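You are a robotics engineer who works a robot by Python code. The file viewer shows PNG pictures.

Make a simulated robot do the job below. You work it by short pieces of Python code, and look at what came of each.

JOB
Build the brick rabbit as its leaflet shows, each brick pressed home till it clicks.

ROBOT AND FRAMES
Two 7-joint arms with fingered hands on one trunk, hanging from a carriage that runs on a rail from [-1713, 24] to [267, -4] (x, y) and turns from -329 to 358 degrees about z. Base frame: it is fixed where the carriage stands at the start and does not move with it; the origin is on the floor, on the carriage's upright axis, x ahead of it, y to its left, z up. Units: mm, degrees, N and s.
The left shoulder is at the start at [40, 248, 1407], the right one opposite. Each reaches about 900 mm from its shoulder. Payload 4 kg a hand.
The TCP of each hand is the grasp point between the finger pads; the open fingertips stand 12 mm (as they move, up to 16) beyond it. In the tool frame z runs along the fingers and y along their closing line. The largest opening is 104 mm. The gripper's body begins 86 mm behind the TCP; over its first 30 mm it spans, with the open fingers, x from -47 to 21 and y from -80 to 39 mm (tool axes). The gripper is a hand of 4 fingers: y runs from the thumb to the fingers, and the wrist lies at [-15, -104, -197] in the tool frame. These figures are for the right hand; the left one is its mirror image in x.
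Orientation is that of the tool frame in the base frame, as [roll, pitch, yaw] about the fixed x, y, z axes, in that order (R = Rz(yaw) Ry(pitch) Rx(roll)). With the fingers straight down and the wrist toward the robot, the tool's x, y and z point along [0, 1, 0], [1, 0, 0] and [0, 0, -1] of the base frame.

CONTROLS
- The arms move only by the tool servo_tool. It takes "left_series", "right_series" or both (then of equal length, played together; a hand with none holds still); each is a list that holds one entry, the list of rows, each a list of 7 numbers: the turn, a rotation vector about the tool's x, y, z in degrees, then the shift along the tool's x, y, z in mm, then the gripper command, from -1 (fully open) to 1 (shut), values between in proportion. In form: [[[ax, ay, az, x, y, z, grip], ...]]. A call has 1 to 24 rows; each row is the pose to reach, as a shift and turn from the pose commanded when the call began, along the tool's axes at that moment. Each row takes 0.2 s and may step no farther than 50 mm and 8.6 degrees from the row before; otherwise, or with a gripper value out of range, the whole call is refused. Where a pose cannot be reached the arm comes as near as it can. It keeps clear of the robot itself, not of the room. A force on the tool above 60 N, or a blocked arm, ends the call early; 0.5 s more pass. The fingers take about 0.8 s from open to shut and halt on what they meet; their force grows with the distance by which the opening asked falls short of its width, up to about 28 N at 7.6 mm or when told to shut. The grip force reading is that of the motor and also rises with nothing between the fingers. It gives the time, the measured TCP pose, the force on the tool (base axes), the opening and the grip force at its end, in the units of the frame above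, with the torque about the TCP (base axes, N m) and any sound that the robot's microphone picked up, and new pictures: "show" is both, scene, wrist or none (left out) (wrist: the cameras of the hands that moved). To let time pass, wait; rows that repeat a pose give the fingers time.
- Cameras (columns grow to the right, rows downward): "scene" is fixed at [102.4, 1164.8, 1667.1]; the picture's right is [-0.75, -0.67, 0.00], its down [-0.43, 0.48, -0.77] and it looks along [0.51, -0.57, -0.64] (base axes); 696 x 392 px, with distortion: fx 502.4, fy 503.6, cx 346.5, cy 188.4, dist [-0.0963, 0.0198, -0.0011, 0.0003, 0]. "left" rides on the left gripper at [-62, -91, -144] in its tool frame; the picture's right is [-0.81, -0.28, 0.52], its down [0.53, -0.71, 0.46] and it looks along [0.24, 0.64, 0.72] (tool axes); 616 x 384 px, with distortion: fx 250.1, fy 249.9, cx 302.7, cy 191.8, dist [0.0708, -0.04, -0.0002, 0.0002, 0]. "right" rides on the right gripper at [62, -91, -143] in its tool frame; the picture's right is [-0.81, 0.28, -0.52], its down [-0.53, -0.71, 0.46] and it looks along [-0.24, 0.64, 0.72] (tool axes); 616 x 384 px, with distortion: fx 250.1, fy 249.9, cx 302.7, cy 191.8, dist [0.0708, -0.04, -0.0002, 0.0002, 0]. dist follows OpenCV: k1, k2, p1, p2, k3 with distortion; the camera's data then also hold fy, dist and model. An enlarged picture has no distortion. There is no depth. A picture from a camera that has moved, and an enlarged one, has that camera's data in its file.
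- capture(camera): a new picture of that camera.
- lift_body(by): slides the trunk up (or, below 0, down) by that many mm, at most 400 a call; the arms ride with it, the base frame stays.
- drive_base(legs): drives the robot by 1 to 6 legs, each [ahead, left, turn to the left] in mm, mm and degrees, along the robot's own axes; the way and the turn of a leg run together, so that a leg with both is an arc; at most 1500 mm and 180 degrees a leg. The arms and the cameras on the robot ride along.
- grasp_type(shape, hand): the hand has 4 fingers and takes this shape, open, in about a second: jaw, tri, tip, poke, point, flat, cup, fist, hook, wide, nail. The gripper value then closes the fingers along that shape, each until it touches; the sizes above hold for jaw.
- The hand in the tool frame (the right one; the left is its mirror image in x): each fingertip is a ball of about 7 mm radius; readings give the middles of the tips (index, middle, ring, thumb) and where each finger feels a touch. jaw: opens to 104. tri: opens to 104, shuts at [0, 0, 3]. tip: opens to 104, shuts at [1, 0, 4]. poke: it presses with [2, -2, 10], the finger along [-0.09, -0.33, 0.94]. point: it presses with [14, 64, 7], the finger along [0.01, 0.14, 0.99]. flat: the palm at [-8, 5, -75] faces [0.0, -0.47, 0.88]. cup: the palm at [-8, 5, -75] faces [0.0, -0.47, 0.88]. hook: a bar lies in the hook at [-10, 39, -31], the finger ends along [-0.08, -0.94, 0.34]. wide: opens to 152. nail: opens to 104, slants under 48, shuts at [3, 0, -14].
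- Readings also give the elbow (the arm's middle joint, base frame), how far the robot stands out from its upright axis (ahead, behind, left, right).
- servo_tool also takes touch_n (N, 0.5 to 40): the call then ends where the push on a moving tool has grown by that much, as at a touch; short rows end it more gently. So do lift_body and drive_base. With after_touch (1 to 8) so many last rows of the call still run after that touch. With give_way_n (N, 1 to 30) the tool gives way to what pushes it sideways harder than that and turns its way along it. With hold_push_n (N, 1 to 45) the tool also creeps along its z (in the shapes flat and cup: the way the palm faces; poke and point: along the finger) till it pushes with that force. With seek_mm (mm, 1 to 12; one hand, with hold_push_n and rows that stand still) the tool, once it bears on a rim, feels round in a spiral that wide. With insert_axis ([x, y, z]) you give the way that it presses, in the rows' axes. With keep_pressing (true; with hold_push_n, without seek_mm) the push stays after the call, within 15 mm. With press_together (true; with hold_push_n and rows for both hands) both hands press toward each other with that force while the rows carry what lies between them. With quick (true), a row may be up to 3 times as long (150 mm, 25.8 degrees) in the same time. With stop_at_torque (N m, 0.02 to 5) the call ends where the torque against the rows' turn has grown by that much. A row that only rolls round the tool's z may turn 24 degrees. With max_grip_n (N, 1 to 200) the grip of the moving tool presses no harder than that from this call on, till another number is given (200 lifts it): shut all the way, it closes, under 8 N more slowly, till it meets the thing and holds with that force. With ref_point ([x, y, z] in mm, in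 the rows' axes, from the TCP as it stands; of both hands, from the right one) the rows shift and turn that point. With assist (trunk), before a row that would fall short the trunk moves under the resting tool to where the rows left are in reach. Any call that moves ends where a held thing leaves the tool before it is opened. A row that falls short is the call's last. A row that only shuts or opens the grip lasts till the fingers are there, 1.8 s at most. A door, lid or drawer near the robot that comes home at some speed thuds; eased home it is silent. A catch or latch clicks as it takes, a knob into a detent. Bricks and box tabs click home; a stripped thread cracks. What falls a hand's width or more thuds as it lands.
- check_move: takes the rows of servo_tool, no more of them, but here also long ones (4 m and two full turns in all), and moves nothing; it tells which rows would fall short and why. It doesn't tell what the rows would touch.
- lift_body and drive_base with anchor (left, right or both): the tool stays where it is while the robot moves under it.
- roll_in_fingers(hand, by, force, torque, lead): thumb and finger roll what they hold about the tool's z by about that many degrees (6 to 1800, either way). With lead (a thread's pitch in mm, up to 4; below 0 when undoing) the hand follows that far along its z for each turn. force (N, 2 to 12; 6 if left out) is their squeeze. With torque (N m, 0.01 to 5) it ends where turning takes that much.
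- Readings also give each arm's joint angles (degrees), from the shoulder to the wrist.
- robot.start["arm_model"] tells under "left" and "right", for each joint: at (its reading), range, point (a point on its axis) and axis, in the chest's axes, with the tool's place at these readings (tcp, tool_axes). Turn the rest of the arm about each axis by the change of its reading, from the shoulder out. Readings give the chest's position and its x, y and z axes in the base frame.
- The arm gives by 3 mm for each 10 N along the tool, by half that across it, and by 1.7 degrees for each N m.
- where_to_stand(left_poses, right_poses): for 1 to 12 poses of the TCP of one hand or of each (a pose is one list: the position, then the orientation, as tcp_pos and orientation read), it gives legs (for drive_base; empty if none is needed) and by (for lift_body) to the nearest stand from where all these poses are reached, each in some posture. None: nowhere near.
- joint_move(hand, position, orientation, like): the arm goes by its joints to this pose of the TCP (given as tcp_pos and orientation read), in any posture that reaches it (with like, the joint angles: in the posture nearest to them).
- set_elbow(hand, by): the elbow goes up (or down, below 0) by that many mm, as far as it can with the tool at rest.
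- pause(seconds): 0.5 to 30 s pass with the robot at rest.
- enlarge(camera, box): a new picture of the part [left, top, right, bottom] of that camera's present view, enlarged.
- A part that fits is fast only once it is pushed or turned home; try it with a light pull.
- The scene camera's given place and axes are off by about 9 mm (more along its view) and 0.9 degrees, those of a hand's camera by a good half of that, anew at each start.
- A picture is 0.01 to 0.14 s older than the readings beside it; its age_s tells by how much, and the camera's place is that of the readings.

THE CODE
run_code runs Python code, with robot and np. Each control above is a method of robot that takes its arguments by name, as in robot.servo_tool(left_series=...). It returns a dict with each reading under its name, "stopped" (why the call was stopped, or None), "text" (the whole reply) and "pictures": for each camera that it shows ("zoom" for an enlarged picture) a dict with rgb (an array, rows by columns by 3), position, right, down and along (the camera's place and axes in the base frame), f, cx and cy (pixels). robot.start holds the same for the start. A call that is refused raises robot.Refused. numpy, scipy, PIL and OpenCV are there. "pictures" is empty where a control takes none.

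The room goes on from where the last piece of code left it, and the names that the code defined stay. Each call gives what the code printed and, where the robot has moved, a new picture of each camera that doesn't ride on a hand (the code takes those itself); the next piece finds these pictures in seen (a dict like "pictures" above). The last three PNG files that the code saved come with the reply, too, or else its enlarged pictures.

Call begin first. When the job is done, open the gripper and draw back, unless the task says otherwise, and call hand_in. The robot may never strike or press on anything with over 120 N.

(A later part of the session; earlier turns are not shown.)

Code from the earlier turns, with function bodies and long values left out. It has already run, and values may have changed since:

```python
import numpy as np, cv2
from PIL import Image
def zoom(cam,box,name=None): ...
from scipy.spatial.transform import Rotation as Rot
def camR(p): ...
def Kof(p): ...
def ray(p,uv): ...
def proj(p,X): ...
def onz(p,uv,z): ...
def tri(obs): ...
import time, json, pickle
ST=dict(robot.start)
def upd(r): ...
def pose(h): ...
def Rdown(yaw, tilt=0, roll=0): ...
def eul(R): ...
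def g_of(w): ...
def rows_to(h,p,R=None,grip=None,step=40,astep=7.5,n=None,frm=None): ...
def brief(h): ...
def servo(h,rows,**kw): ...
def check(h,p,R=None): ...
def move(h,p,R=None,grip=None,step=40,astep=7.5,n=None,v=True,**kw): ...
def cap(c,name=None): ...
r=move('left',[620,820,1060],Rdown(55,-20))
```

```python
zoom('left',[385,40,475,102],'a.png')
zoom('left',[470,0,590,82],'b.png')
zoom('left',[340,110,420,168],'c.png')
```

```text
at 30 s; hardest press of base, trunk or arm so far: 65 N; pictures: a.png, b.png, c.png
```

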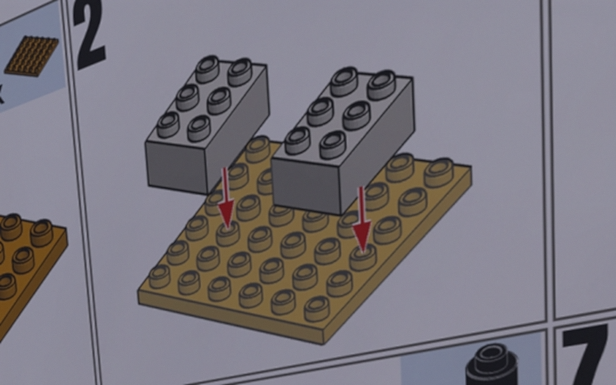

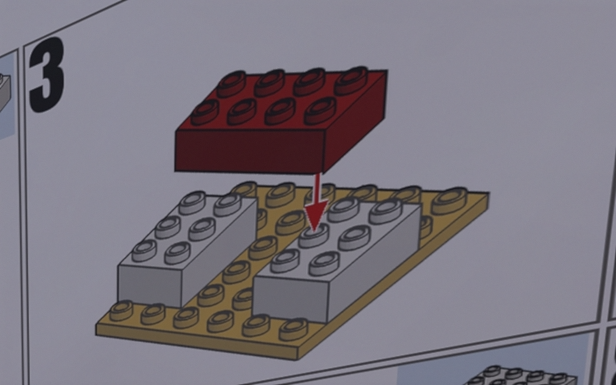

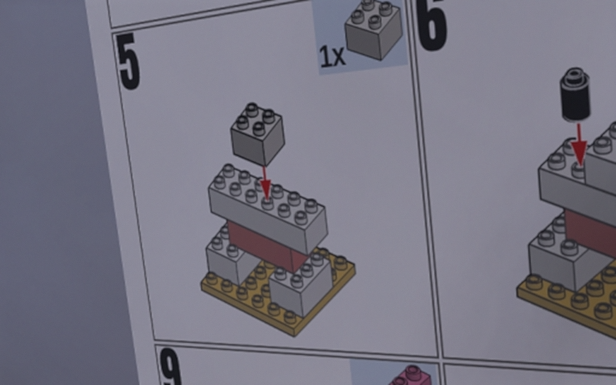

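```python
CAM0={}
for h in ['left','right']:
    p=robot.start['pictures'][h]; t=np.array(robot.start[h+'_tcp_pos']); R=Rot.from_euler('xyz',robot.start[h+'_orientation'],degrees=True).as_matrix()
    CAM0[h]=(R.T@(p['position']-t),R.T@camR(p)); print(CAM0[h])
def look(cam,X,half,name=None,full=None):
    if full is None: full=cap(cam)
    uv=proj(full,X)[0]; d=np.linalg.norm(np.array(X)-full['position'])
    H,W=full['rgb'].shape[:2]
    hh=half*full['f']/d; hw=hh*W/H
    box=[uv[0]-hw,uv[1]-hh,uv[0]+hw,uv[1]+hh]
    box=[int(max(0,box[0])),int(max(0,box[1])),int(min(W,box[2]+1)),int(min(H,box[3]+1))]
    p=zoom(cam,box,name); p['cam']=cam
    if cam!='scene': p['tcp']=pose(cam)
    return p
PL=np.array([657,475,845.])
VIEWS=[]
r=move('left',[600,560,1020],Rdown(0))
p=look('left',PL,75,'a.png'); VIEWS.append(p)
t,R=pose('left'); print(R.T@(p['position']-t),R.T@camR(p))
r=move('left',[640,510,930],Rdown(20))
p=look('left',PL,75,'b.png'); VIEWS.append(p)
t,R=pose('left'); print(R.T@(p['position']-t),R.T@camR(p))
p=cap('left','l.png')
```

```text
(array([ -63.3 ,  -90.25, -144.24]), array([[-0.81,  0.53,  0.24],
       [-0.28, -0.71,  0.65],
       [ 0.52,  0.46,  0.72]]))
(array([  63.3,  -91.8, -142.5]), array([[-0.81, -0.53, -0.24],
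       [ 0.28, -0.71,  0.64],
       [-0.52,  0.46,  0.72]]))
left t=32.2 p=[602.4, 558.9, 1018.8] o=[180.0, 0.0, 90.3] F=[-0.1, 0.1, 0.0] T=[0.01, -0.02, -0.06] w=103.8 gf=0.1 stop=None err [ 2.4 -1.1 -1.2]
[ -62.33  -90.33 -142.9 ] [[-0.81  0.53  0.24]
 [-0.27 -0.71  0.65]
 [ 0.52  0.46  0.72]]
left t=33.3 p=[641.9, 512.8, 931.7] o=[179.7, 0.1, 110.1] F=[0.0, 0.4, 0.1] T=[-0.03, -0.02, 0.01] w=103.8 gf=0.0 stop=None err [1.9 2.8 1.7]
[ -62.31  -90.96 -144.27] [[-0.81  0.53  0.24]
 [-0.28 -0.71  0.65]
 [ 0.52  0.46  0.72]]
at 33 s; hardest press of base, trunk or arm so far: 65 N; pictures: scene, a.png, b.png, l.png
```

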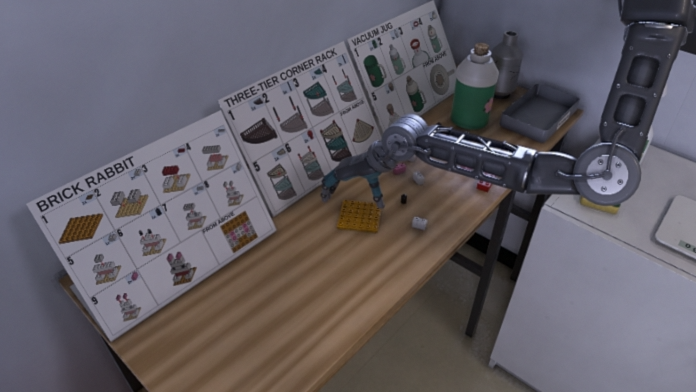

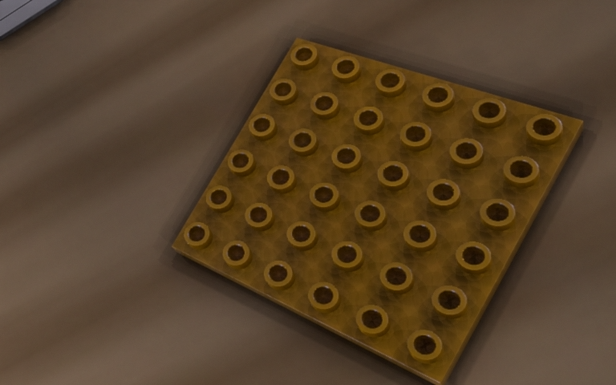

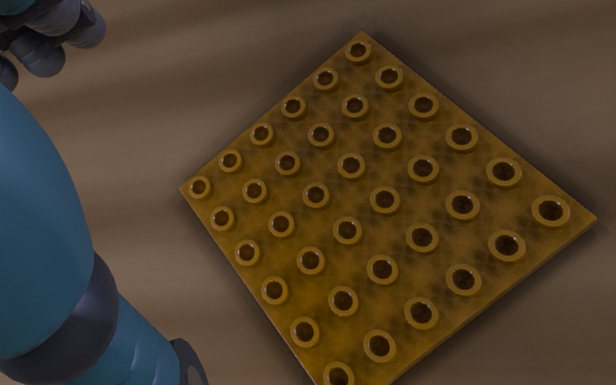

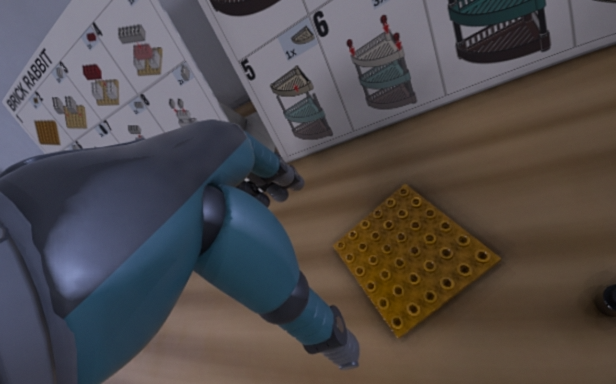

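```python
from scipy.optimize import least_squares
from scipy import ndimage as ndi
def holes(p,frac=0.62):
    im=p['rgb'].astype(np.float32)
    g=cv2.GaussianBlur(im[...,0],(0,0),0.8)
    bg=cv2.morphologyEx(g,cv2.MORPH_CLOSE,cv2.getStructuringElement(cv2.MORPH_ELLIPSE,(41,41)))
    yel=cv2.GaussianBlur(((im[...,0]>2.2*im[...,2]+8)).astype(np.float32),(0,0),5)>0.5
    yel=ndi.binary_fill_holes(yel)
    m=(g<frac*bg)&yel
    m=ndi.binary_fill_holes(ndi.binary_opening(m,iterations=1))
    cs,_=cv2.findContours(m.astype(np.uint8),cv2.RETR_EXTERNAL,cv2.CHAIN_APPROX_NONE)
    out=[]
    for c in cs:
        if len(c)<12: continue
        c2=cv2.convexHull(c); a=cv2.contourArea(c2)
        if len(c2)<6: continue
        (x,y),(A,B),an=cv2.fitEllipse(c2)
        if a>25 and min(A,B)/max(A,B)>0.45 and abs(a/(np.pi*A*B/4)-1)<0.12 and cv2.contourArea(c)/a>0.85: out.append((x,y,A,B,an))
    return np.array(out)
for i,p in enumerate(VIEWS):
    hs=holes(p); im=p['rgb'].copy()
    for x,y,A,B,an in hs: cv2.ellipse(im,((x,y),(A,B),an),(0,255,0),1)
    Image.fromarray(im).save('ab'[i]+'.png'); print(len(hs))
o=[(VIEWS[0],(304,55)),(VIEWS[1],(358,50))]; A=tri(o); print(A)
o=[(VIEWS[0],(545,127)),(VIEWS[1],(551,210))]; B=tri(o); print(B)
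o=[(VIEWS[0],(197,234)),(VIEWS[1],(199,186))]; C=tri(o); print(C)
o=[(VIEWS[0],(425,344)),(VIEWS[1],(338,377))]; D=tri(o); print(D)
print(np.linalg.norm(A[0]-B[0]),np.linalg.norm(A[0]-C[0]),np.linalg.norm(D[0]-B[0]),np.linalg.norm(D[0]-C[0]))
```

```text
36
35
(array([706.42, 448.98, 849.01]), [1.5, 1.5])
(array([639.63, 405.82, 845.26]), [1.3, 1.3])
(array([664.71, 517.38, 847.48]), [1.5, 1.5])
(array([596.47, 475.03, 846.94]), [1.3, 1.3])
79.61373022197701 80.12615042568817 81.58710607690794 80.31211979537382
at 33 s; hardest press of base, trunk or arm so far: 65 N; pictures: a.png, b.png
```

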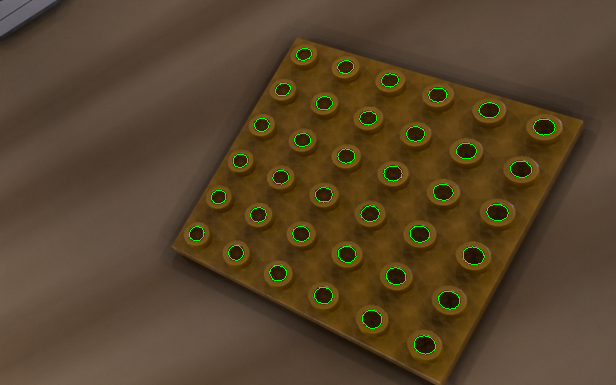

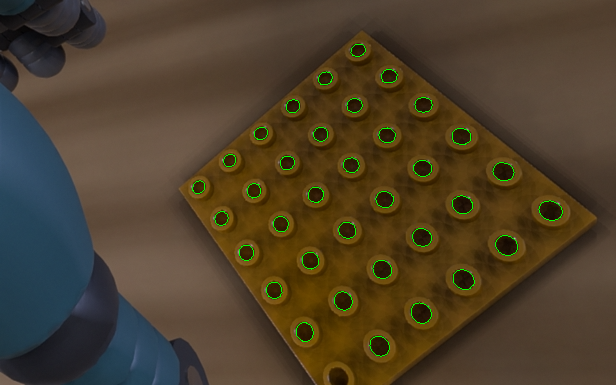

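```python
PL=np.array([652,462,847.])
for yaw,tilt,roll,off in [(32,0,0,(-50,0,100)),(60,0,0,(-60,0,120)),(45,-15,10,(-60,20,130)),(10,10,-15,(-60,0,130)),(-30,0,0,(-60,0,110)),(-58,0,0,(-50,0,100)),(-58,-15,15,(-80,20,140)),(-20,-20,-10,(-50,10,140)),(0,0,20,(-90,-20,120)),(32,0,0,(-100,-20,150))]:
    R=Rdown(yaw,tilt,roll); t=PL-R@np.array(off)
    c=check('left',t,R)
    if 'every row' not in c: print('skip',yaw,c[:150]); continue
    r=move('left',t,R); print(ST['left_elbow'],ST['left_joint angles'])
    if r['stopped']: break
    p=look('left',PL,72); VIEWS.append(p); print(len(holes(p)))
```

```text
left t=34.4 p=[624.1, 503.0, 946.8] o=[-179.8, 0.1, 121.9] F=[-0.9, -0.9, 0.4] T=[0.04, 0.01, 0.02] w=103.8 gf=0.0 stop=None err [-1.4 -1.4 -0.2]
[185.1, 376.2, 1152.1] [-16.4, 22.2, 18.7, 102.7, 11.9, -58.5, 23.7]
36
left t=35.6 p=[598.6, 489.9, 967.7] o=[179.7, -0.1, 150.2] F=[-0.7, -0.8, -0.9] T=[0.0, 0.0, 0.0] w=103.8 gf=0.0 stop=None err [-1.4 -2.1  0.7]
[192.1, 322.5, 1132.9] [-14.1, 11.9, 18.3, 110.2, -12.1, -74.6, 49.0]
36
left t=36.8 p=[589.8, 452.6, 974.6] o=[165.0, -10.3, 134.5] F=[0.6, 0.1, -0.3] T=[0.0, -0.02, 0.0] w=103.8 gf=0.1 stop=None err [ 2.3  1.1 -1.4]
[141.1, 325.3, 1148.4] [-24.5, 13.5, 7.5, 116.7, -29.5, -63.0, 49.2]
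36
left t=38.6 p=[656.1, 557.9, 954.9] o=[-169.7, 15.3, 100.2] F=[-0.2, -0.9, 0.2] T=[-0.03, -0.02, 0.03] w=103.8 gf=0.0 stop=None err [-2.3  2.3 -0.2]
[254.6, 486.8, 1229.3] [-4.4, 47.7, 8.5, 73.6, 69.1, -57.0, -11.6]
35
left t=40.3 p=[683.4, 513.7, 956.4] o=[179.7, -0.4, 60.1] F=[0.6, -0.9, 0.5] T=[-0.01, 0.05, -0.04] w=103.8 gf=0.0 stop=None err [ 1.4 -0.3 -0.6]
[267.8, 483.2, 1225.8] [-2.1, 46.8, 3.8, 76.6, 76.7, -55.6, -53.5]
38
left t=41.6 p=[693.1, 488.7, 946.6] o=[-179.9, 0.2, 32.1] F=[0.0, 1.3, 0.3] T=[0.0, -0.02, 0.0] w=103.8 gf=0.1 stop=None err [-1.3  0.2 -0.4]
[328.0, 472.2, 1232.9] [14.1, 44.7, -6.1, 61.4, 83.1, -72.2, -83.2]
34
left t=42.8 p=[660.0, 532.9, 992.9] o=[164.8, -15.0, 32.1] F=[-0.2, -0.2, -0.3] T=[0.0, 0.0, 0.02] w=103.8 gf=0.2 stop=None err [ 0.5  0.7 -0.4]
[249.3, 483.8, 1224.5] [-5.5, 45.6, 15.8, 70.6, 100.0, -70.3, -104.1]
34
left t=44.5 p=[621.6, 547.4, 966.0] o=[160.0, 10.2, 70.0] F=[0.0, 0.3, -0.6] T=[0.0, 0.01, -0.02] w=103.8 gf=0.2 stop=None err [-1.  -1.4  1.5]
[194.2, 458.5, 1209.1] [-17.9, 39.0, 25.0, 75.6, 102.0, -54.5, -69.3]
36
left t=46.2 p=[672.5, 506.5, 990.5] o=[-180.0, -20.0, 90.3] F=[0.5, 0.0, 0.9] T=[-0.02, 0.02, -0.05] w=103.8 gf=0.1 stop=None err [ 0.5  1.  -0. ]
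[216.6, 445.2, 1194.2] [-12.7, 38.0, 7.1, 102.9, 17.0, -55.8, 2.4]
36
left t=47.8 p=[617.3, 557.5, 995.6] o=[179.7, -0.2, 121.7] F=[1.1, -0.1, -0.6] T=[-0.01, -0.03, 0.02] w=103.8 gf=0.1 stop=None err [ 1.3  0.1 -1.4]
[181.1, 410.4, 1173.6] [-17.8, 28.4, 25.2, 104.4, 20.8, -61.9, 19.8]
36
at 48 s; hardest press of base, trunk or arm so far: 65 N; pictures: scene, 107_zoom.png, 111_zoom.png, 115_zoom.png
```

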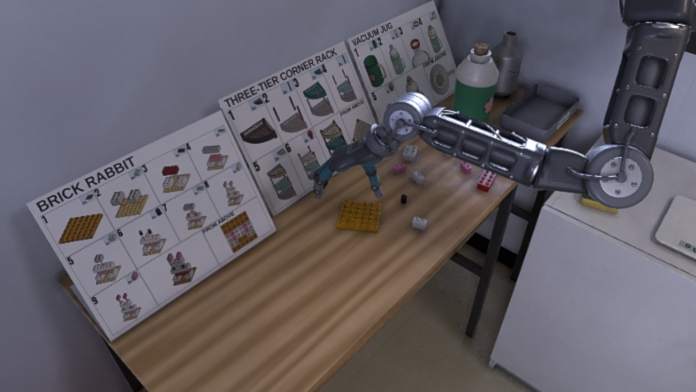

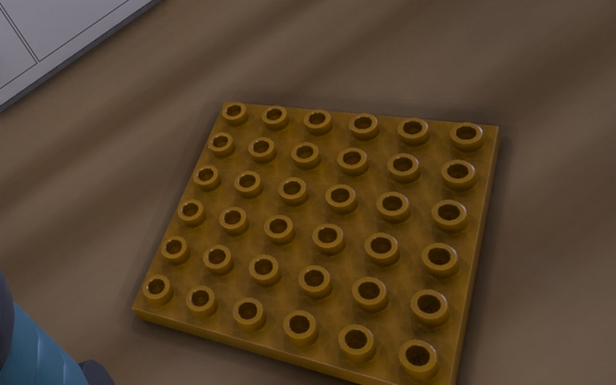

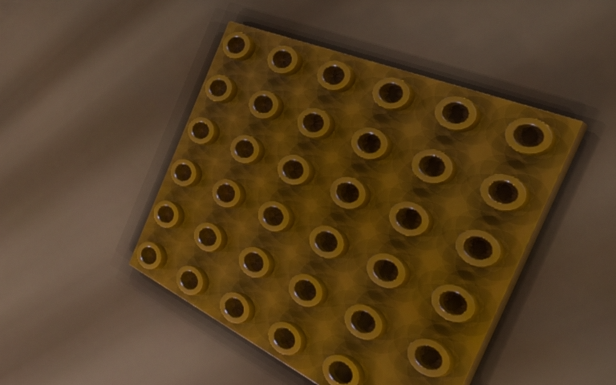

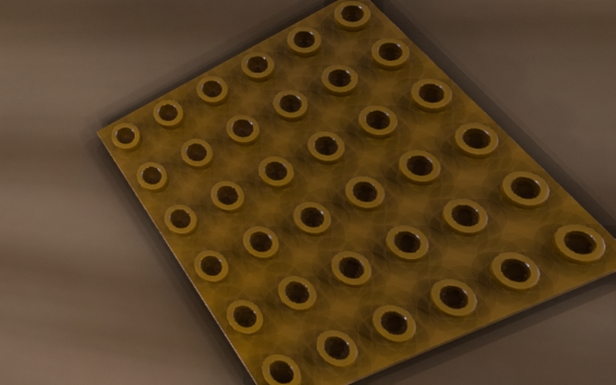

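```python
def Rz(a): return Rot.from_euler('z',a,degrees=True).as_matrix()
GRID=np.array([[(i-2.5)*16,(j-2.5)*16,0] for i in range(6) for j in range(6)])
def pin(p,C,R,X):
    Xc=(X-C)@R; return np.c_[p['f']*Xc[:,0]/Xc[:,2]+p['cx'],p.get('fy',p['f'])*Xc[:,1]/Xc[:,2]+p['cy']]
def match(p,Xw,hs,C=None,R=None):
    C=p['position'] if C is None else C; R=camR(p) if R is None else R
    uv=pin(p,C,R,Xw); best=None
    for dx in range(-24,25,3):
        for dy in range(-24,25,3):
            d=np.linalg.norm(uv[None]+[dx,dy]-hs[:,None,:2],axis=2); s=np.minimum(d.min(1),10).sum()
            if best is None or s<best[0]: best=(s,d)
    d=best[1]; ok=d.min(1)<10
    return d.argmin(1)[ok],hs[ok,:2]
Xw=GRID@Rz(32).T+PL
OBS=[]
for p in VIEWS:
    idx,uv=match(p,Xw,holes(p))
    ok,rv,tv=cv2.solvePnP(GRID[idx].astype(float),uv.astype(float),Kof(p),None,flags=cv2.SOLVEPNP_IPPE)
    for _ in range(2):
        rv,tv=cv2.solvePnPRefineLM(GRID[idx].astype(float),uv.astype(float),Kof(p),None,rv,tv)
        e=np.linalg.norm(cv2.projectPoints(GRID[idx].astype(float),rv,tv,Kof(p),None)[0][:,0]-uv,axis=1)
        k=e<max(1.2,2.5*np.median(e)); idx,uv=idx[k],uv[k]
    Rcp=cv2.Rodrigues(rv)[0]; tcp_=tv[:,0]
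    OBS.append((idx,uv,Rcp,tcp_))
    print(len(idx),np.round(np.median(e),2),p['position']+camR(p)@tcp_,eul(camR(p)@Rcp))
def solveHE(usetcp):
    def res(x):
        out=[]
        for p,(idx,uv,Rcp,tc) in zip(VIEWS,OBS):
            if usetcp: t,R=p['tcp']; C=t+R@CAM0['left'][0]; Rc=R@CAM0['left'][1]
            else: C=p['position'];Rc=camR(p)
            C=C+Rc@x[:3]; Rc=Rc@Rot.from_rotvec(np.radians(x[3:6])).as_matrix()
            out+=list(C+Rc@tc*x[10]-x[6:9]); out+=list(3*np.degrees(Rot.from_matrix(Rc@Rcp@Rz(x[9]).T).as_rotvec()))
        out.append((x[10]-1)*300)
        return np.array(out)
    s=least_squares(res,[0,0,0,0,0,0,*PL,32,1]); print(s.x, s.x[10]); print(s.fun[:-1].reshape(-1,6)/[1,1,1,3,3,3]); return s.x
x1=solveHE(False); x2=solveHE(True)
```

```text
36 0.09 [649.6  461.92 849.81] [-0.37  0.3  31.78]
35 0.1 [652.17 462.12 850.49] [-0.49 -0.02 31.82]
36 0.08 [654.85 458.17 850.86] [-0.53  0.2  31.71]
36 0.09 [661.5  458.36 849.41] [-0.35 -0.29 31.88]
36 0.08 [658.48 457.92 845.51] [-0.47 -0.09 31.64]
35 0.09 [651.07 463.86 852.87] [-0.26  0.24 31.91]
30 0.09 [656.53 456.37 849.83] [-0.17  0.32 31.79]
30 0.08 [656.84 462.21 849.53] [ 0.01  0.29 31.83]
30 0.08 [657.11 463.07 846.17] [ 0.09  0.3  31.61]
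36 0.11 [647.71 467.48 846.45] [-0.35  0.26 31.7 ]
35 0.09 [648.49 463.41 848.78] [-0.33  0.21 31.84]
36 0.09 [654.52 458.94 849.87] [-0.47  0.01 31.79]
[  2.11  -2.06   5.22  -0.28  -0.51  -0.06 657.68 462.21 846.14  32.2    1.  ] 0.998080765881138
[[-3.55  1.43  0.25 -0.07  0.   -0.  ]
 [-1.73  1.94  1.04 -0.01 -0.2   0.04]
 [ 0.34 -1.15  1.39 -0.18  0.05 -0.07]
 [ 5.14  0.45 -0.08  0.1  -0.11  0.1 ]
 [ 3.33  0.33 -2.47 -0.05 -0.23 -0.07]
 [-3.    2.19  2.58  0.11  0.18  0.05]
 [ 3.07 -7.19  0.37  0.   -0.07  0.01]
 [ 2.05 -3.11  0.15  0.02 -0.12  0.05]
 [ 3.69 -2.55 -1.63 -0.1  -0.03 -0.12]
 [-4.97  4.3  -1.39 -0.2  -0.01  0.03]
 [-4.64  3.24 -0.4   0.01 -0.19  0.  ]
 [ 0.27  0.12  0.18 -0.03 -0.08 -0.  ]]
[  3.96   0.03   6.76  -0.36  -0.53  -0.09 657.04 461.67 843.18  32.17   1.  ] 0.9996200248600702
[[-4.08  1.34  0.8   0.02  0.08 -0.02]
 [-0.99  1.73  0.61  0.05 -0.17  0.09]
 [-0.18 -1.17  1.04 -0.08 -0.03  0.04]
 [ 4.05 -0.24  0.59  0.06 -0.17  0.01]
 [ 2.97  0.51 -1.96  0.03 -0.15 -0.08]
 [-2.45  2.16  4.09  0.15  0.13  0.04]
 [ 4.06 -7.31  0.21  0.05 -0.08  0.03]
 [ 1.92 -2.98 -0.14 -0.03 -0.01  0.09]
 [ 3.7  -2.38 -3.63 -0.1   0.1  -0.03]
 [-5.48  4.11 -0.08 -0.18  0.01 -0.14]
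 [-3.72  3.64 -1.59 -0.1  -0.31  0.01]
 [ 0.2   0.6   0.07 -0.04 -0.12 -0.03]]
at 48 s; hardest press of base, trunk or arm so far: 65 N; pictures: none, as the robot has not moved
```

```python
def match(p,Xw,hs):
    # match in the plate plane
    P=np.array([onz(p,h[:2],Xw[0,2]) for h in hs]); best=None
    for dx in np.arange(-20,21,2):
        for dy in np.arange(-20,21,2):
            d=np.linalg.norm(Xw[None,:,:2]+[dx,dy]-P[:,None,:2],axis=2); s=np.minimum(d.min(1),5).sum()
            if best is None or s<best[0]: best=(s,d)
    d=best[1]; ok=d.min(1)<5
    return d.argmin(1)[ok],hs[ok,:2]
Xw=GRID@Rz(32).T+[654,462,849]
OBS=[]
for p in VIEWS:
    idx,uv=match(p,Xw,holes(p))
    ok,rv,tv=cv2.solvePnP(GRID[idx].astype(float),uv.astype(float),Kof(p),None,flags=cv2.SOLVEPNP_IPPE)
    for _ in range(2):
        rv,tv=cv2.solvePnPRefineLM(GRID[idx].astype(float),uv.astype(float),Kof(p),None,rv,tv)
        e=np.linalg.norm(cv2.projectPoints(GRID[idx].astype(float),rv,tv,Kof(p),None)[0][:,0]-uv,axis=1)
        k=e<max(1.2,2.5*np.median(e)); idx,uv=idx[k],uv[k]
    Rcp=cv2.Rodrigues(rv)[0]; tcp_=tv[:,0]
    OBS.append((idx,uv,Rcp,tcp_))
    print(len(idx),np.round(np.median(e),2),p['position']+camR(p)@tcp_,eul(camR(p)@Rcp))
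x1=solveHE(False); x2=solveHE(True)
```

```text
36 0.09 [649.6  461.92 849.81] [-0.37  0.3  31.78]
35 0.1 [652.17 462.12 850.49] [-0.49 -0.02 31.82]
36 0.08 [654.85 458.17 850.86] [-0.53  0.2  31.71]
36 0.09 [661.5  458.36 849.41] [-0.35 -0.29 31.88]
36 0.08 [658.48 457.92 845.51] [-0.47 -0.09 31.64]
35 0.09 [651.07 463.86 852.87] [-0.26  0.24 31.91]
36 0.1 [648.11 469.96 849.75] [-0.21  0.31 31.79]
34 0.08 [648.4  475.81 849.54] [ 0.    0.28 31.84]
34 0.08 [648.72 476.69 846.2 ] [ 0.08  0.28 31.62]
36 0.11 [647.71 467.48 846.45] [-0.35  0.26 31.7 ]
35 0.09 [648.49 463.41 848.78] [-0.33  0.21 31.84]
36 0.09 [654.52 458.94 849.87] [-0.47  0.01 31.79]
[ -5.22  -4.12  10.    -0.29  -0.47   0.05 660.27 470.75 847.63  32.12   1.  ] 0.9987839218055174
[[ 0.13 -1.03 -0.36 -0.02  0.06 -0.01]
 [-0.38  1.31  0.6   0.02 -0.12  0.03]
 [-0.   -1.14  0.86 -0.17  0.12 -0.08]
 [ 0.41  0.45 -0.53  0.08 -0.04  0.09]
 [ 1.08 -0.14 -0.35 -0.05 -0.13 -0.05]
 [-0.28  0.54 -0.69  0.13  0.21  0.02]
 [ 0.55 -0.13 -0.08  0.05 -0.07 -0.01]
 [-0.48 -0.34 -0.33  0.1  -0.15  0.04]
 [ 0.13  0.23  0.94  0.01 -0.07 -0.08]
 [-0.    0.03 -0.89 -0.12  0.01  0.03]
 [-0.94  0.13  1.13  0.06 -0.11  0.02]
 [-0.21  0.08 -0.3  -0.02 -0.01 -0.01]]
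[ -3.4   -2.07  11.53  -0.39  -0.5    0.01 659.64 470.23 844.71  32.1    1.  ] 1.0003557695988057
[[-0.39 -1.11  0.18  0.07  0.14 -0.02]
 [ 0.36  1.11  0.18  0.07 -0.1   0.08]
 [-0.54 -1.16  0.52 -0.07  0.05  0.03]
 [-0.68 -0.24  0.13  0.02 -0.1   0.  ]
 [ 0.72  0.04  0.17  0.02 -0.05 -0.06]
 [ 0.28  0.51  0.82  0.17  0.18  0.01]
 [ 1.54 -0.24 -0.23  0.1  -0.08  0.01]
 [-0.62 -0.21 -0.63  0.05 -0.03  0.08]
 [ 0.13  0.41 -1.06  0.    0.06  0.01]
 [-0.51 -0.19  0.4  -0.09  0.04 -0.14]
 [-0.01  0.52 -0.06 -0.05 -0.22  0.03]
 [-0.27  0.55 -0.42 -0.03 -0.04 -0.03]]
at 48 s; hardest press of base, trunk or arm so far: 65 N; pictures: none, as the robot has not moved
```

```python
HE={'left':x1[:6].copy()}
def fix(p):
    if p.get('fixed'): return p
    q=dict(p); cam=p.get('cam')
    if cam in HE:
        x=HE[cam]; Rc=camR(p); q['position']=p['position']+Rc@x[:3]; Rc=Rc@Rot.from_rotvec(np.radians(x[3:6])).as_matrix()
        q['right'],q['down'],q['along']=Rc.T
    q['fixed']=True; q['raw']=p
    return q
def cap(c,name=None):
    r=robot.capture(camera=c); p=r['pictures'][c]; p['cam']=c
    if c!='scene': p['tcp']=pose(c)
    if name: Image.fromarray(p['rgb']).save(name)
    return fix(p)
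def look(cam,X,half,name=None,full=None):
    if full is None: full=cap(cam)
    uv=proj(full,X)[0]; d=(np.array(X)-full['position'])@full['along']
    H,W=full['rgb'].shape[:2]
    hh=half*full['f']/d; hw=hh*W/H
    box=[uv[0]-hw,uv[1]-hh,uv[0]+hw,uv[1]+hh]
    box=[int(max(0,box[0])),int(max(0,box[1])),int(min(W,box[2]+1)),int(min(H,box[3]+1))]
    p=zoom(cam,box,name); p['cam']=cam
    if cam!='scene': p['tcp']=pose(cam)
    return fix(p)
r=move('left',[620,400,1020],Rdown(-10))
F1=cap('left','a.png')
r=move('left',[590,250,1020],Rdown(-10)); print(ST['left_elbow'],ST['left_joint angles'])
F2=cap('left','b.png')
```

```text
left t=49.6 p=[616.8, 398.5, 1020.0] o=[-179.7, 0.0, 80.1] F=[0.1, 0.2, -0.4] T=[-0.03, -0.02, -0.01] w=103.8 gf=0.0 stop=None err [-3.2 -1.5  0. ]
left t=50.9 p=[589.7, 250.7, 1021.4] o=[179.9, 0.1, 80.0] F=[0.0, 0.9, 0.0] T=[-0.02, -0.01, 0.0] w=103.8 gf=0.1 stop=None err [-0.3  0.7  1.4]
[159.8, 388.6, 1166.1] [-22.8, 26.5, -2.8, 130.4, 17.6, -66.5, 10.1]
at 51 s; hardest press of base, trunk or arm so far: 65 N; pictures: scene, a.png, b.png
```

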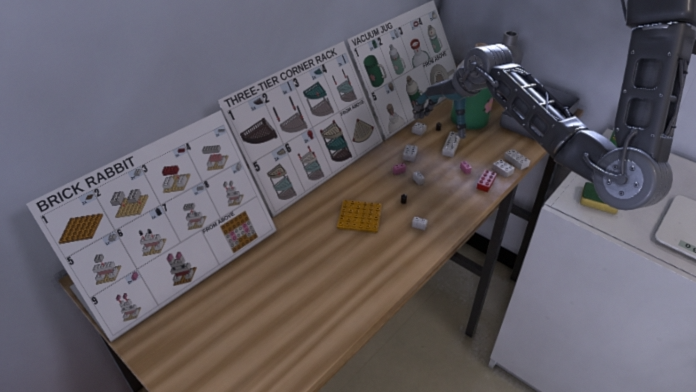

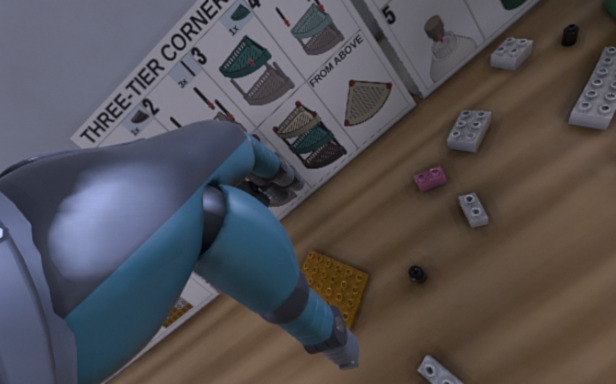

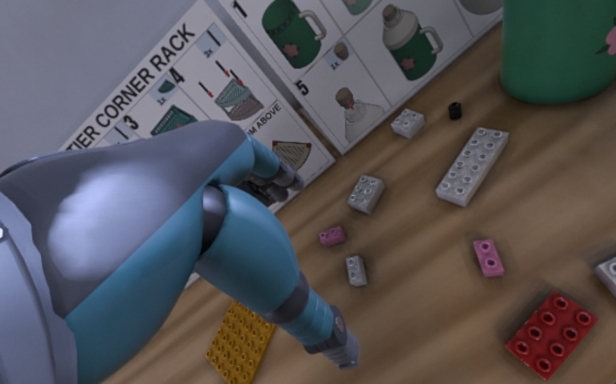

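```python
ZT=837.
for n,F,a,b in [('w23a',F2,(370,177),(358,206)),('w22',F2,(415,115),(401,126)),('w26',F2,(493,130),(452,196)),('pinkA',F2,(342,231),(323,237)),('w12a',F2,(354,257),(359,282)),('pinkB',F2,(484,240),(494,273)),('red',F2,(579,305),(528,361)),('k2',F2,(455,106),(455,107)),('k1',F1,(417,272),(417,273)),('w12b',F1,(427,362),(450,383))]:
    A=onz(F,a,ZT+19);B=onz(F,b,ZT+19); print(n,(A+B)/2,np.degrees(np.arctan2(*(A-B)[[1,0]])),np.linalg.norm(A-B))
p1=look('left',onz(F2,(366,192),ZT+12),30,'a.png',F2)
p2=look('left',onz(F2,(552,333),ZT+12),40,'b.png',F2)
p3=look('left',onz(F2,(472,168),ZT+12),50,'c.png',F2)
```

```text
w23a [710.11 190.43 856.  ] -57.88659161053111 47.60588152121138
w22 [757.94  73.61 856.  ] -92.98706393077691 24.06140489733909
w26 [644.93  76.89 856.  ] -69.46705990832304 95.40874384548704
pinkA [688.47 263.66 856.  ] -113.3818085711652 30.046560207539404
w12a [628.17 263.05 856.  ] -23.648062428471103 30.96432935453945
pinkB [559.31 146.09 856.  ] -33.17013612471006 32.519424229208774
red [489.21 158.28 856.  ] -80.2556929905764 61.023548022715126
k2 [723.26  25.78 856.  ] -43.75768440583361 1.7687029655215558
k1 [612.74 357.97 856.  ] -42.023341893172535 1.061397397807149
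w12b [537.26 402.33 856.  ] 16.788959239370637 21.249288394838203
at 51 s; hardest press of base, trunk or arm so far: 65 N; pictures: a.png, b.png, c.png
```

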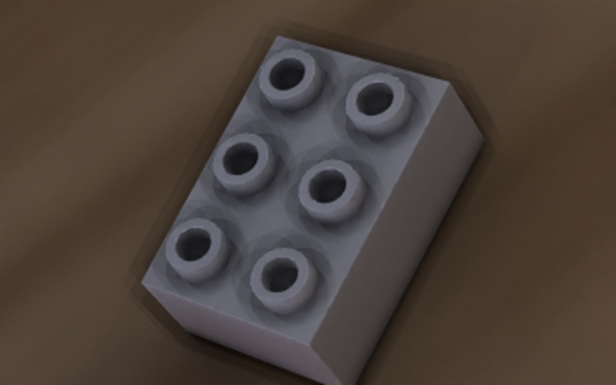

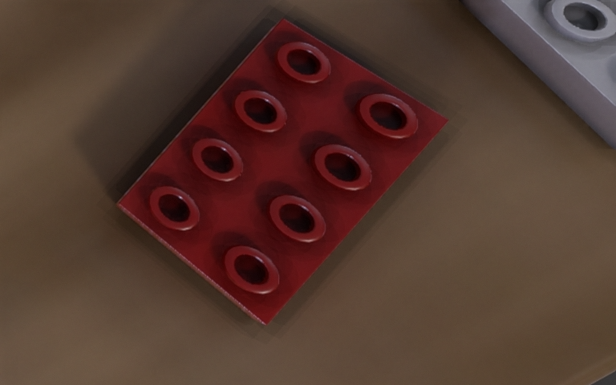

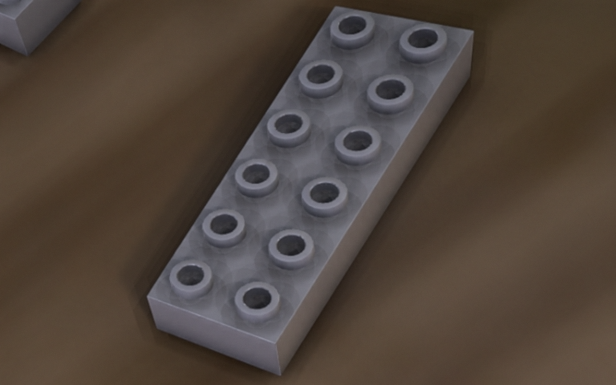

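```python
GEO=dict(H=19.2,gap=0.2,rs=4.7,rh=2.9,hs=4.0,Hp=6.4,rr=7.9)
class B:
    def __init__(s,nx,ny,t,R,kind='box'):
        s.nx,s.ny,s.t,s.kind=nx,ny,np.array(t,float),kind
        s.R=Rz(R) if np.isscalar(R) else np.array(R,float)
    def copy(s): return B(s.nx,s.ny,s.t.copy(),s.R.copy(),s.kind)
    def H(s,G=None):
        G=G or GEO; return G['Hp'] if s.kind=='plate' else G['H']
    def studs(s): return np.array([[(i-(s.nx-1)/2)*16,(j-(s.ny-1)/2)*16] for i in range(s.nx) for j in range(s.ny)])
    def __repr__(s): return f"B({s.nx}x{s.ny} t={s.t} rpy={eul(s.R)})"
def samples(b,C,G=None,ds=1.6):
    G=G or GEO; H=b.H(G); P=[];T=[];K=[]
    def line(a,c,k,n):
        a=np.array(a,float);c=np.array(c,float)
        for u in (np.arange(n)+1.)/(n+1): P.append(a+(c-a)*u);T.append((c-a)/np.linalg.norm(c-a));K.append(k)
    def circ(cx,cy,z,r,k,n):
        for a in np.arange(n)*2*np.pi/n: P.append([cx+r*np.cos(a),cy+r*np.sin(a),z]);T.append([-np.sin(a),np.cos(a),0]);K.append(k)
    if b.kind=='round':
        circ(0,0,H,G['rr'],0,28); circ(0,0,0,G['rr'],1,28)
        c=b.R.T@(C-b.t); a0=np.arctan2(c[1],c[0]); da=np.arccos(G['rr']/np.hypot(c[0],c[1]))
        for a in (a0+da,a0-da):
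            x,y=G['rr']*np.cos(a),G['rr']*np.sin(a); line([x,y,0],[x,y,H],2,12)
    else:
        a=b.nx*8-G['gap']/2; c=b.ny*8-G['gap']/2
        cs=[(-a,-c),(a,-c),(a,c),(-a,c)]
        for i in range(4):
            p,q=cs[i],cs[(i+1)%4]; n=int((b.nx if i%2==0 else b.ny)*16/ds)
            line([*p,H],[*q,H],0,n); line([*p,0],[*q,0],1,n); line([*p,0],[*p,H],2,10 if b.kind!='plate' else 2)
    for x,y in b.studs(): circ(x,y,H+G['hs'],G['rh'],3,12); circ(x,y,H+G['hs'],G['rs'],4,14)
    return np.array(P),np.array(T,float),np.array(K)
def hitbox(O,D,lo,hi):
    with np.errstate(divide='ignore',invalid='ignore'):
        t1=(lo-O)/D;t2=(hi-O)/D
    a=np.nanmax(np.minimum(t1,t2),1);c=np.nanmin(np.maximum(t1,t2),1); return (c>np.maximum(a,0))&(a<1)
def hitcyl(O,D,x,y,r,z0,z1):
    ox=O[:,0]-x;oy=O[:,1]-y;A=D[:,0]**2+D[:,1]**2+1e-12;Bq=ox*D[:,0]+oy*D[:,1];Cq=ox*ox+oy*oy-r*r
    dis=Bq*Bq-A*Cq;sq=np.sqrt(np.maximum(dis,0));ta=(-Bq-sq)/A;tb=(-Bq+sq)/A
    t1=(z0-O[:,2])/(D[:,2]+1e-12);t2=(z1-O[:,2])/(D[:,2]+1e-12)
    a=np.maximum(ta,np.minimum(t1,t2));c=np.minimum(tb,np.maximum(t1,t2)); return (dis>0)&(c>np.maximum(a,0))&(a<1)
def occl(X,C,b,m):
    O=(X-b.t)@b.R;D=(C-X)@b.R;H=b.H()
    if b.kind=='round': h=hitcyl(O,D,0,0,GEO['rr']+m,-m,H+m)
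    else:
        a=b.nx*8-.1+m;c=b.ny*8-.1+m; h=hitbox(O,D,np.array([-a,-c,-m]),np.array([a,c,H+m]))
    for x,y in b.studs(): h|=hitcyl(O,D,x,y,GEO['rs']+(m if m<0 else m*.5),H,H+GEO['hs']+m)
    return h
def hitcaps(X,C,a,b,r):
    # does the segment X->C pass within r of the segment a-b
    out=np.zeros(len(X),bool);D=C-X;L2=(D*D).sum(1)
    for u in np.linspace(0,1,max(2,int(np.linalg.norm(b-a)/3))):
        q=a+(b-a)*u;t=np.clip(((q-X)*D).sum(1)/L2,0,1);out|=np.linalg.norm(X+D*t[:,None]-q,axis=1)<r
    return out
def visible(p,b,X,others=(),caps=()):
    C=p['position']; v=~occl(X,C,b,-0.25)
    for o in others: v&=~occl(X,C,o,-0.15)
    for a,c,r in caps: v&=~hitcaps(X,C,a,c,r)
    uv=pin(p,C,camR(p),X);H,W=p['rgb'].shape[:2]
    v&=(uv[:,0]>4)&(uv[:,0]<W-5)&(uv[:,1]>4)&(uv[:,1]<H-5)
    if 'mask' in p:
        ui=np.clip(uv.round().astype(int),0,[W-1,H-1]); v&=~p['mask'][ui[:,1],ui[:,0]]
    return v
def prep(p):
    if 'im' not in p: p['im']=cv2.GaussianBlur(np.sqrt(p['rgb'].astype(np.float32)+6)*16,(0,0),0.9)
    return p['im']
def search(p,uv,n,rad):
    im=prep(p); s=np.arange(-rad-1,rad+1.01,0.5); t=np.c_[-n[:,1],n[:,0]]
    prof=0
    for k in (-1.2,0,1.2):
        q=(uv+k*t)[:,None,:]+s[None,:,None]*n[:,None,:]
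        prof=prof+cv2.remap(im,q[...,0].astype(np.float32),q[...,1].astype(np.float32),cv2.INTER_LINEAR,borderMode=cv2.BORDER_REPLICATE)/3
    g=np.linalg.norm(prof[:,2:]-prof[:,:-2],axis=2); ss=s[1:-1]
    w=g*np.exp(-0.5*(ss/(rad*0.9))**2)
    pk=np.zeros_like(g,bool);pk[:,1:-1]=(g[:,1:-1]>=g[:,2:])&(g[:,1:-1]>=g[:,:-2])
    w=w*pk;i=np.clip(w.argmax(1),1,len(ss)-2);r=np.arange(len(i))
    a,bb,c=g[r,i-1],g[r,i],g[r,i+1];d=np.clip(0.5*(a-c)/(a-2*bb+c-1e-6),-1,1)
    return ss[i]+d*0.5,bb*(w.max(1)>0)
def apply(b,x):
    c=b.copy(); ctr=b.t+b.R@[0,0,b.H()/2]; dR=Rot.from_rotvec(np.radians(x[3:6])).as_matrix()
    c.R=dR@b.R; c.t=ctr+x[:3]-c.R@[0,0,b.H()/2]; return c
def fit(views,b0,sig=(5,5,5,3,3,10),rads=(2.5,1.6,1.0,0.7,0.5,0.5),others=(),caps=(),geo=(),kinds=(0,1,2,3,4),v=True,x0=None):
    x=np.zeros(6+len(geo)); sig=np.array(list(sig)+[3]*len(geo),float)
    if x0 is not None: x[:6]=x0
    def G_(x):
        G=dict(GEO)
        for i,k in enumerate(geo): G[k]+=x[6+i]
        return G
    for rad in rads:
        b=apply(b0,x);data=[]
        for p in views:
            C=p['position'];Rc=camR(p);P,T,K=samples(b,C,G_(x));X=P@b.R.T+b.t
            P0=samples(b,C)[0] if geo else P
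            vis=visible(p,b,P0@b.R.T+b.t,others,caps)&np.isin(K,kinds)
            if vis.sum()<5: continue
            uv=pin(p,C,Rc,X[vis]);t=pin(p,C,Rc,X[vis]+0.1*T[vis]@b.R.T)-uv;t/=np.linalg.norm(t,axis=1)[:,None]+1e-9;n=np.c_[-t[:,1],t[:,0]]
            sc=p['f']/((b.t-C)@Rc[:,2]);d,g=search(p,uv,n,max(2.0,rad*sc))
            w=np.clip(g/8,0,1)*(g>1.5)
            data.append((p,C,Rc,vis,P[vis],uv+d[:,None]*n,n,w,sc,K[vis]))
        def res(x,raw=False):
            bb=apply(b0,x);out=[]
            for p,C,Rc,vis,P,tg,n,w,sc,K in data:
                if geo: P=samples(bb,C,G_(x))[0][vis]
                e=((pin(p,C,Rc,P@bb.R.T+bb.t)-tg)*n).sum(1)
                if raw: out.append((e/sc)[w>0.3]); continue
                c=max(0.6,rad*sc*0.3); out.append(w*np.sign(e)*c*np.sqrt(np.log1p((e/c)**2))/2.0)
            if raw: return np.concatenate(out)
            return np.concatenate(out+[x/sig])
        s=least_squares(res,x,max_nfev=15); x=s.x
    b=apply(b0,x);e=res(x,True)
    b.q=(len(e),float(np.median(abs(e))),float((abs(e)<0.15).mean()));b.sd=np.sqrt(np.diag(np.linalg.inv(s.jac.T@s.jac)))
    if v: print(b,'n=%d med=%.3f inl=%.2f'%b.q,'sd',b.sd[:6],{k:round(G_(x)[k],2) for k in geo})
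    return b
def coarse(p,b0,rng=6,yaws=(-8,-4,0,4,8),others=(),caps=(),axes=None,st=1.0):
    im=prep(p);gx=cv2.Sobel(im,cv2.CV_32F,1,0);gy=cv2.Sobel(im,cv2.CV_32F,0,1)
    C=p['position'];Rc=camR(p);sc=p['f']/((b0.t-C)@Rc[:,2])
    J=[cv2.GaussianBlur(a/(np.sqrt((gx*gx+gy*gy).sum(2))+25)**2,(0,0),max(1,0.45*sc)) for a in ((gx*gx).sum(2),(gx*gy).sum(2),(gy*gy).sum(2))]
    H,W=J[0].shape;best=(-1,None);axes=np.eye(3)[:2] if axes is None else np.array(axes)
    for ya in yaws:
        b=apply(b0,np.array([0,0,0,0,0,ya]));P,T,K=samples(b,C);X=P@b.R.T+b.t;vis=visible(p,b,X,others,caps);X=X[vis]
        uv=pin(p,C,Rc,X);t=pin(p,C,Rc,X+0.1*T[vis]@b.R.T)-uv;t/=np.linalg.norm(t,axis=1)[:,None]+1e-9;n=np.c_[-t[:,1],t[:,0]]
        for dx in np.arange(-rng,rng+.1,st):
            for dy in np.arange(-rng,rng+.1,st):
                d=dx*axes[0]+dy*axes[1]
                q=pin(p,C,Rc,X+d).round().astype(int);ok=(q[:,0]>=0)&(q[:,0]<W)&(q[:,1]>=0)&(q[:,1]<H);u,vv=q[ok].T;m=n[ok]
                a,bq,c=J[0][vv,u],J[1][vv,u],J[2][vv,u]
                s=((a-c)*(m[:,0]**2-m[:,1]**2)+4*bq*m[:,0]*m[:,1]).sum()/len(X)
                if s>best[0]: best=(s,np.array([*d,0,0,ya]))
    return apply(b0,best[1])
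def draw(p,bs,name=None,others=(),caps=(),up=2):
    im=cv2.resize(np.clip((p['rgb']/255.)**0.7*280,0,255).astype(np.uint8),None,fx=up,fy=up,interpolation=cv2.INTER_CUBIC)
    for b in bs:
        P,T,K=samples(b,p['position']);X=P@b.R.T+b.t;v=visible(p,b,X,[o for o in list(bs)+list(others) if o is not b],caps)
        for u in pin(p,p['position'],camR(p),X[v]): cv2.circle(im,tuple(np.round((u+.5)*up-.5).astype(int).tolist()),1,(0,255,0),-1)
    if name: Image.fromarray(im).save(name)
    return im
t0=time.time()
b=coarse(p1,B(2,3,[710,190,ZT],32)); print(b); b1=fit([p1],b); b1=fit([p1],b1,geo=('H','gap','rs','rh','hs'),rads=(1,.7,.5,.4)); draw(p1,[b1],'a.png')
b=coarse(p3,B(6,2,[645,77,ZT],110.5)); print(b); b3=fit([p3],b); b3=fit([p3],b3,geo=('H','gap','rs','rh','hs'),rads=(1,.7,.5,.4)); draw(p3,[b3],'b.png')
print(time.time()-t0)
```

```text
B(2x3 t=[710. 190. 837.] rpy=[ 0.  0. 24.])
B(2x3 t=[712.34 190.12 834.13] rpy=[-0.07 -0.08 25.41]) n=325 med=0.060 inl=0.92 sd [0.25 0.05 0.38 0.19 0.19 0.14] {}
B(2x3 t=[711.3  190.21 835.79] rpy=[-0.02 -0.06 25.42]) n=320 med=0.022 inl=0.95 sd [0.6  0.06 0.96 0.2  0.28 0.14] {'H': np.float64(18.93), 'gap': np.float64(0.4), 'rs': np.float64(4.64), 'rh': np.float64(2.9), 'hs': np.float64(4.16)}
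B(6x2 t=[647.  78. 837.] rpy=[  0.    0.  110.5])
B(6x2 t=[647.54  76.4  834.82] rpy=[ -0.18   0.31 109.  ]) n=576 med=0.064 inl=0.88 sd [0.2  0.21 0.44 0.2  0.18 0.08] {}
B(6x2 t=[646.84  77.02 836.43] rpy=[ -0.01   0.06 109.06]) n=576 med=0.031 inl=0.94 sd [0.51 0.44 1.32 0.26 0.33 0.1 ] {'H': np.float64(18.8), 'gap': np.float64(0.39), 'rs': np.float64(4.63), 'rh': np.float64(2.91), 'hs': np.float64(4.11)}
8.229845762252808
at 51 s; hardest press of base, trunk or arm so far: 65 N; pictures: a.png, b.png
```

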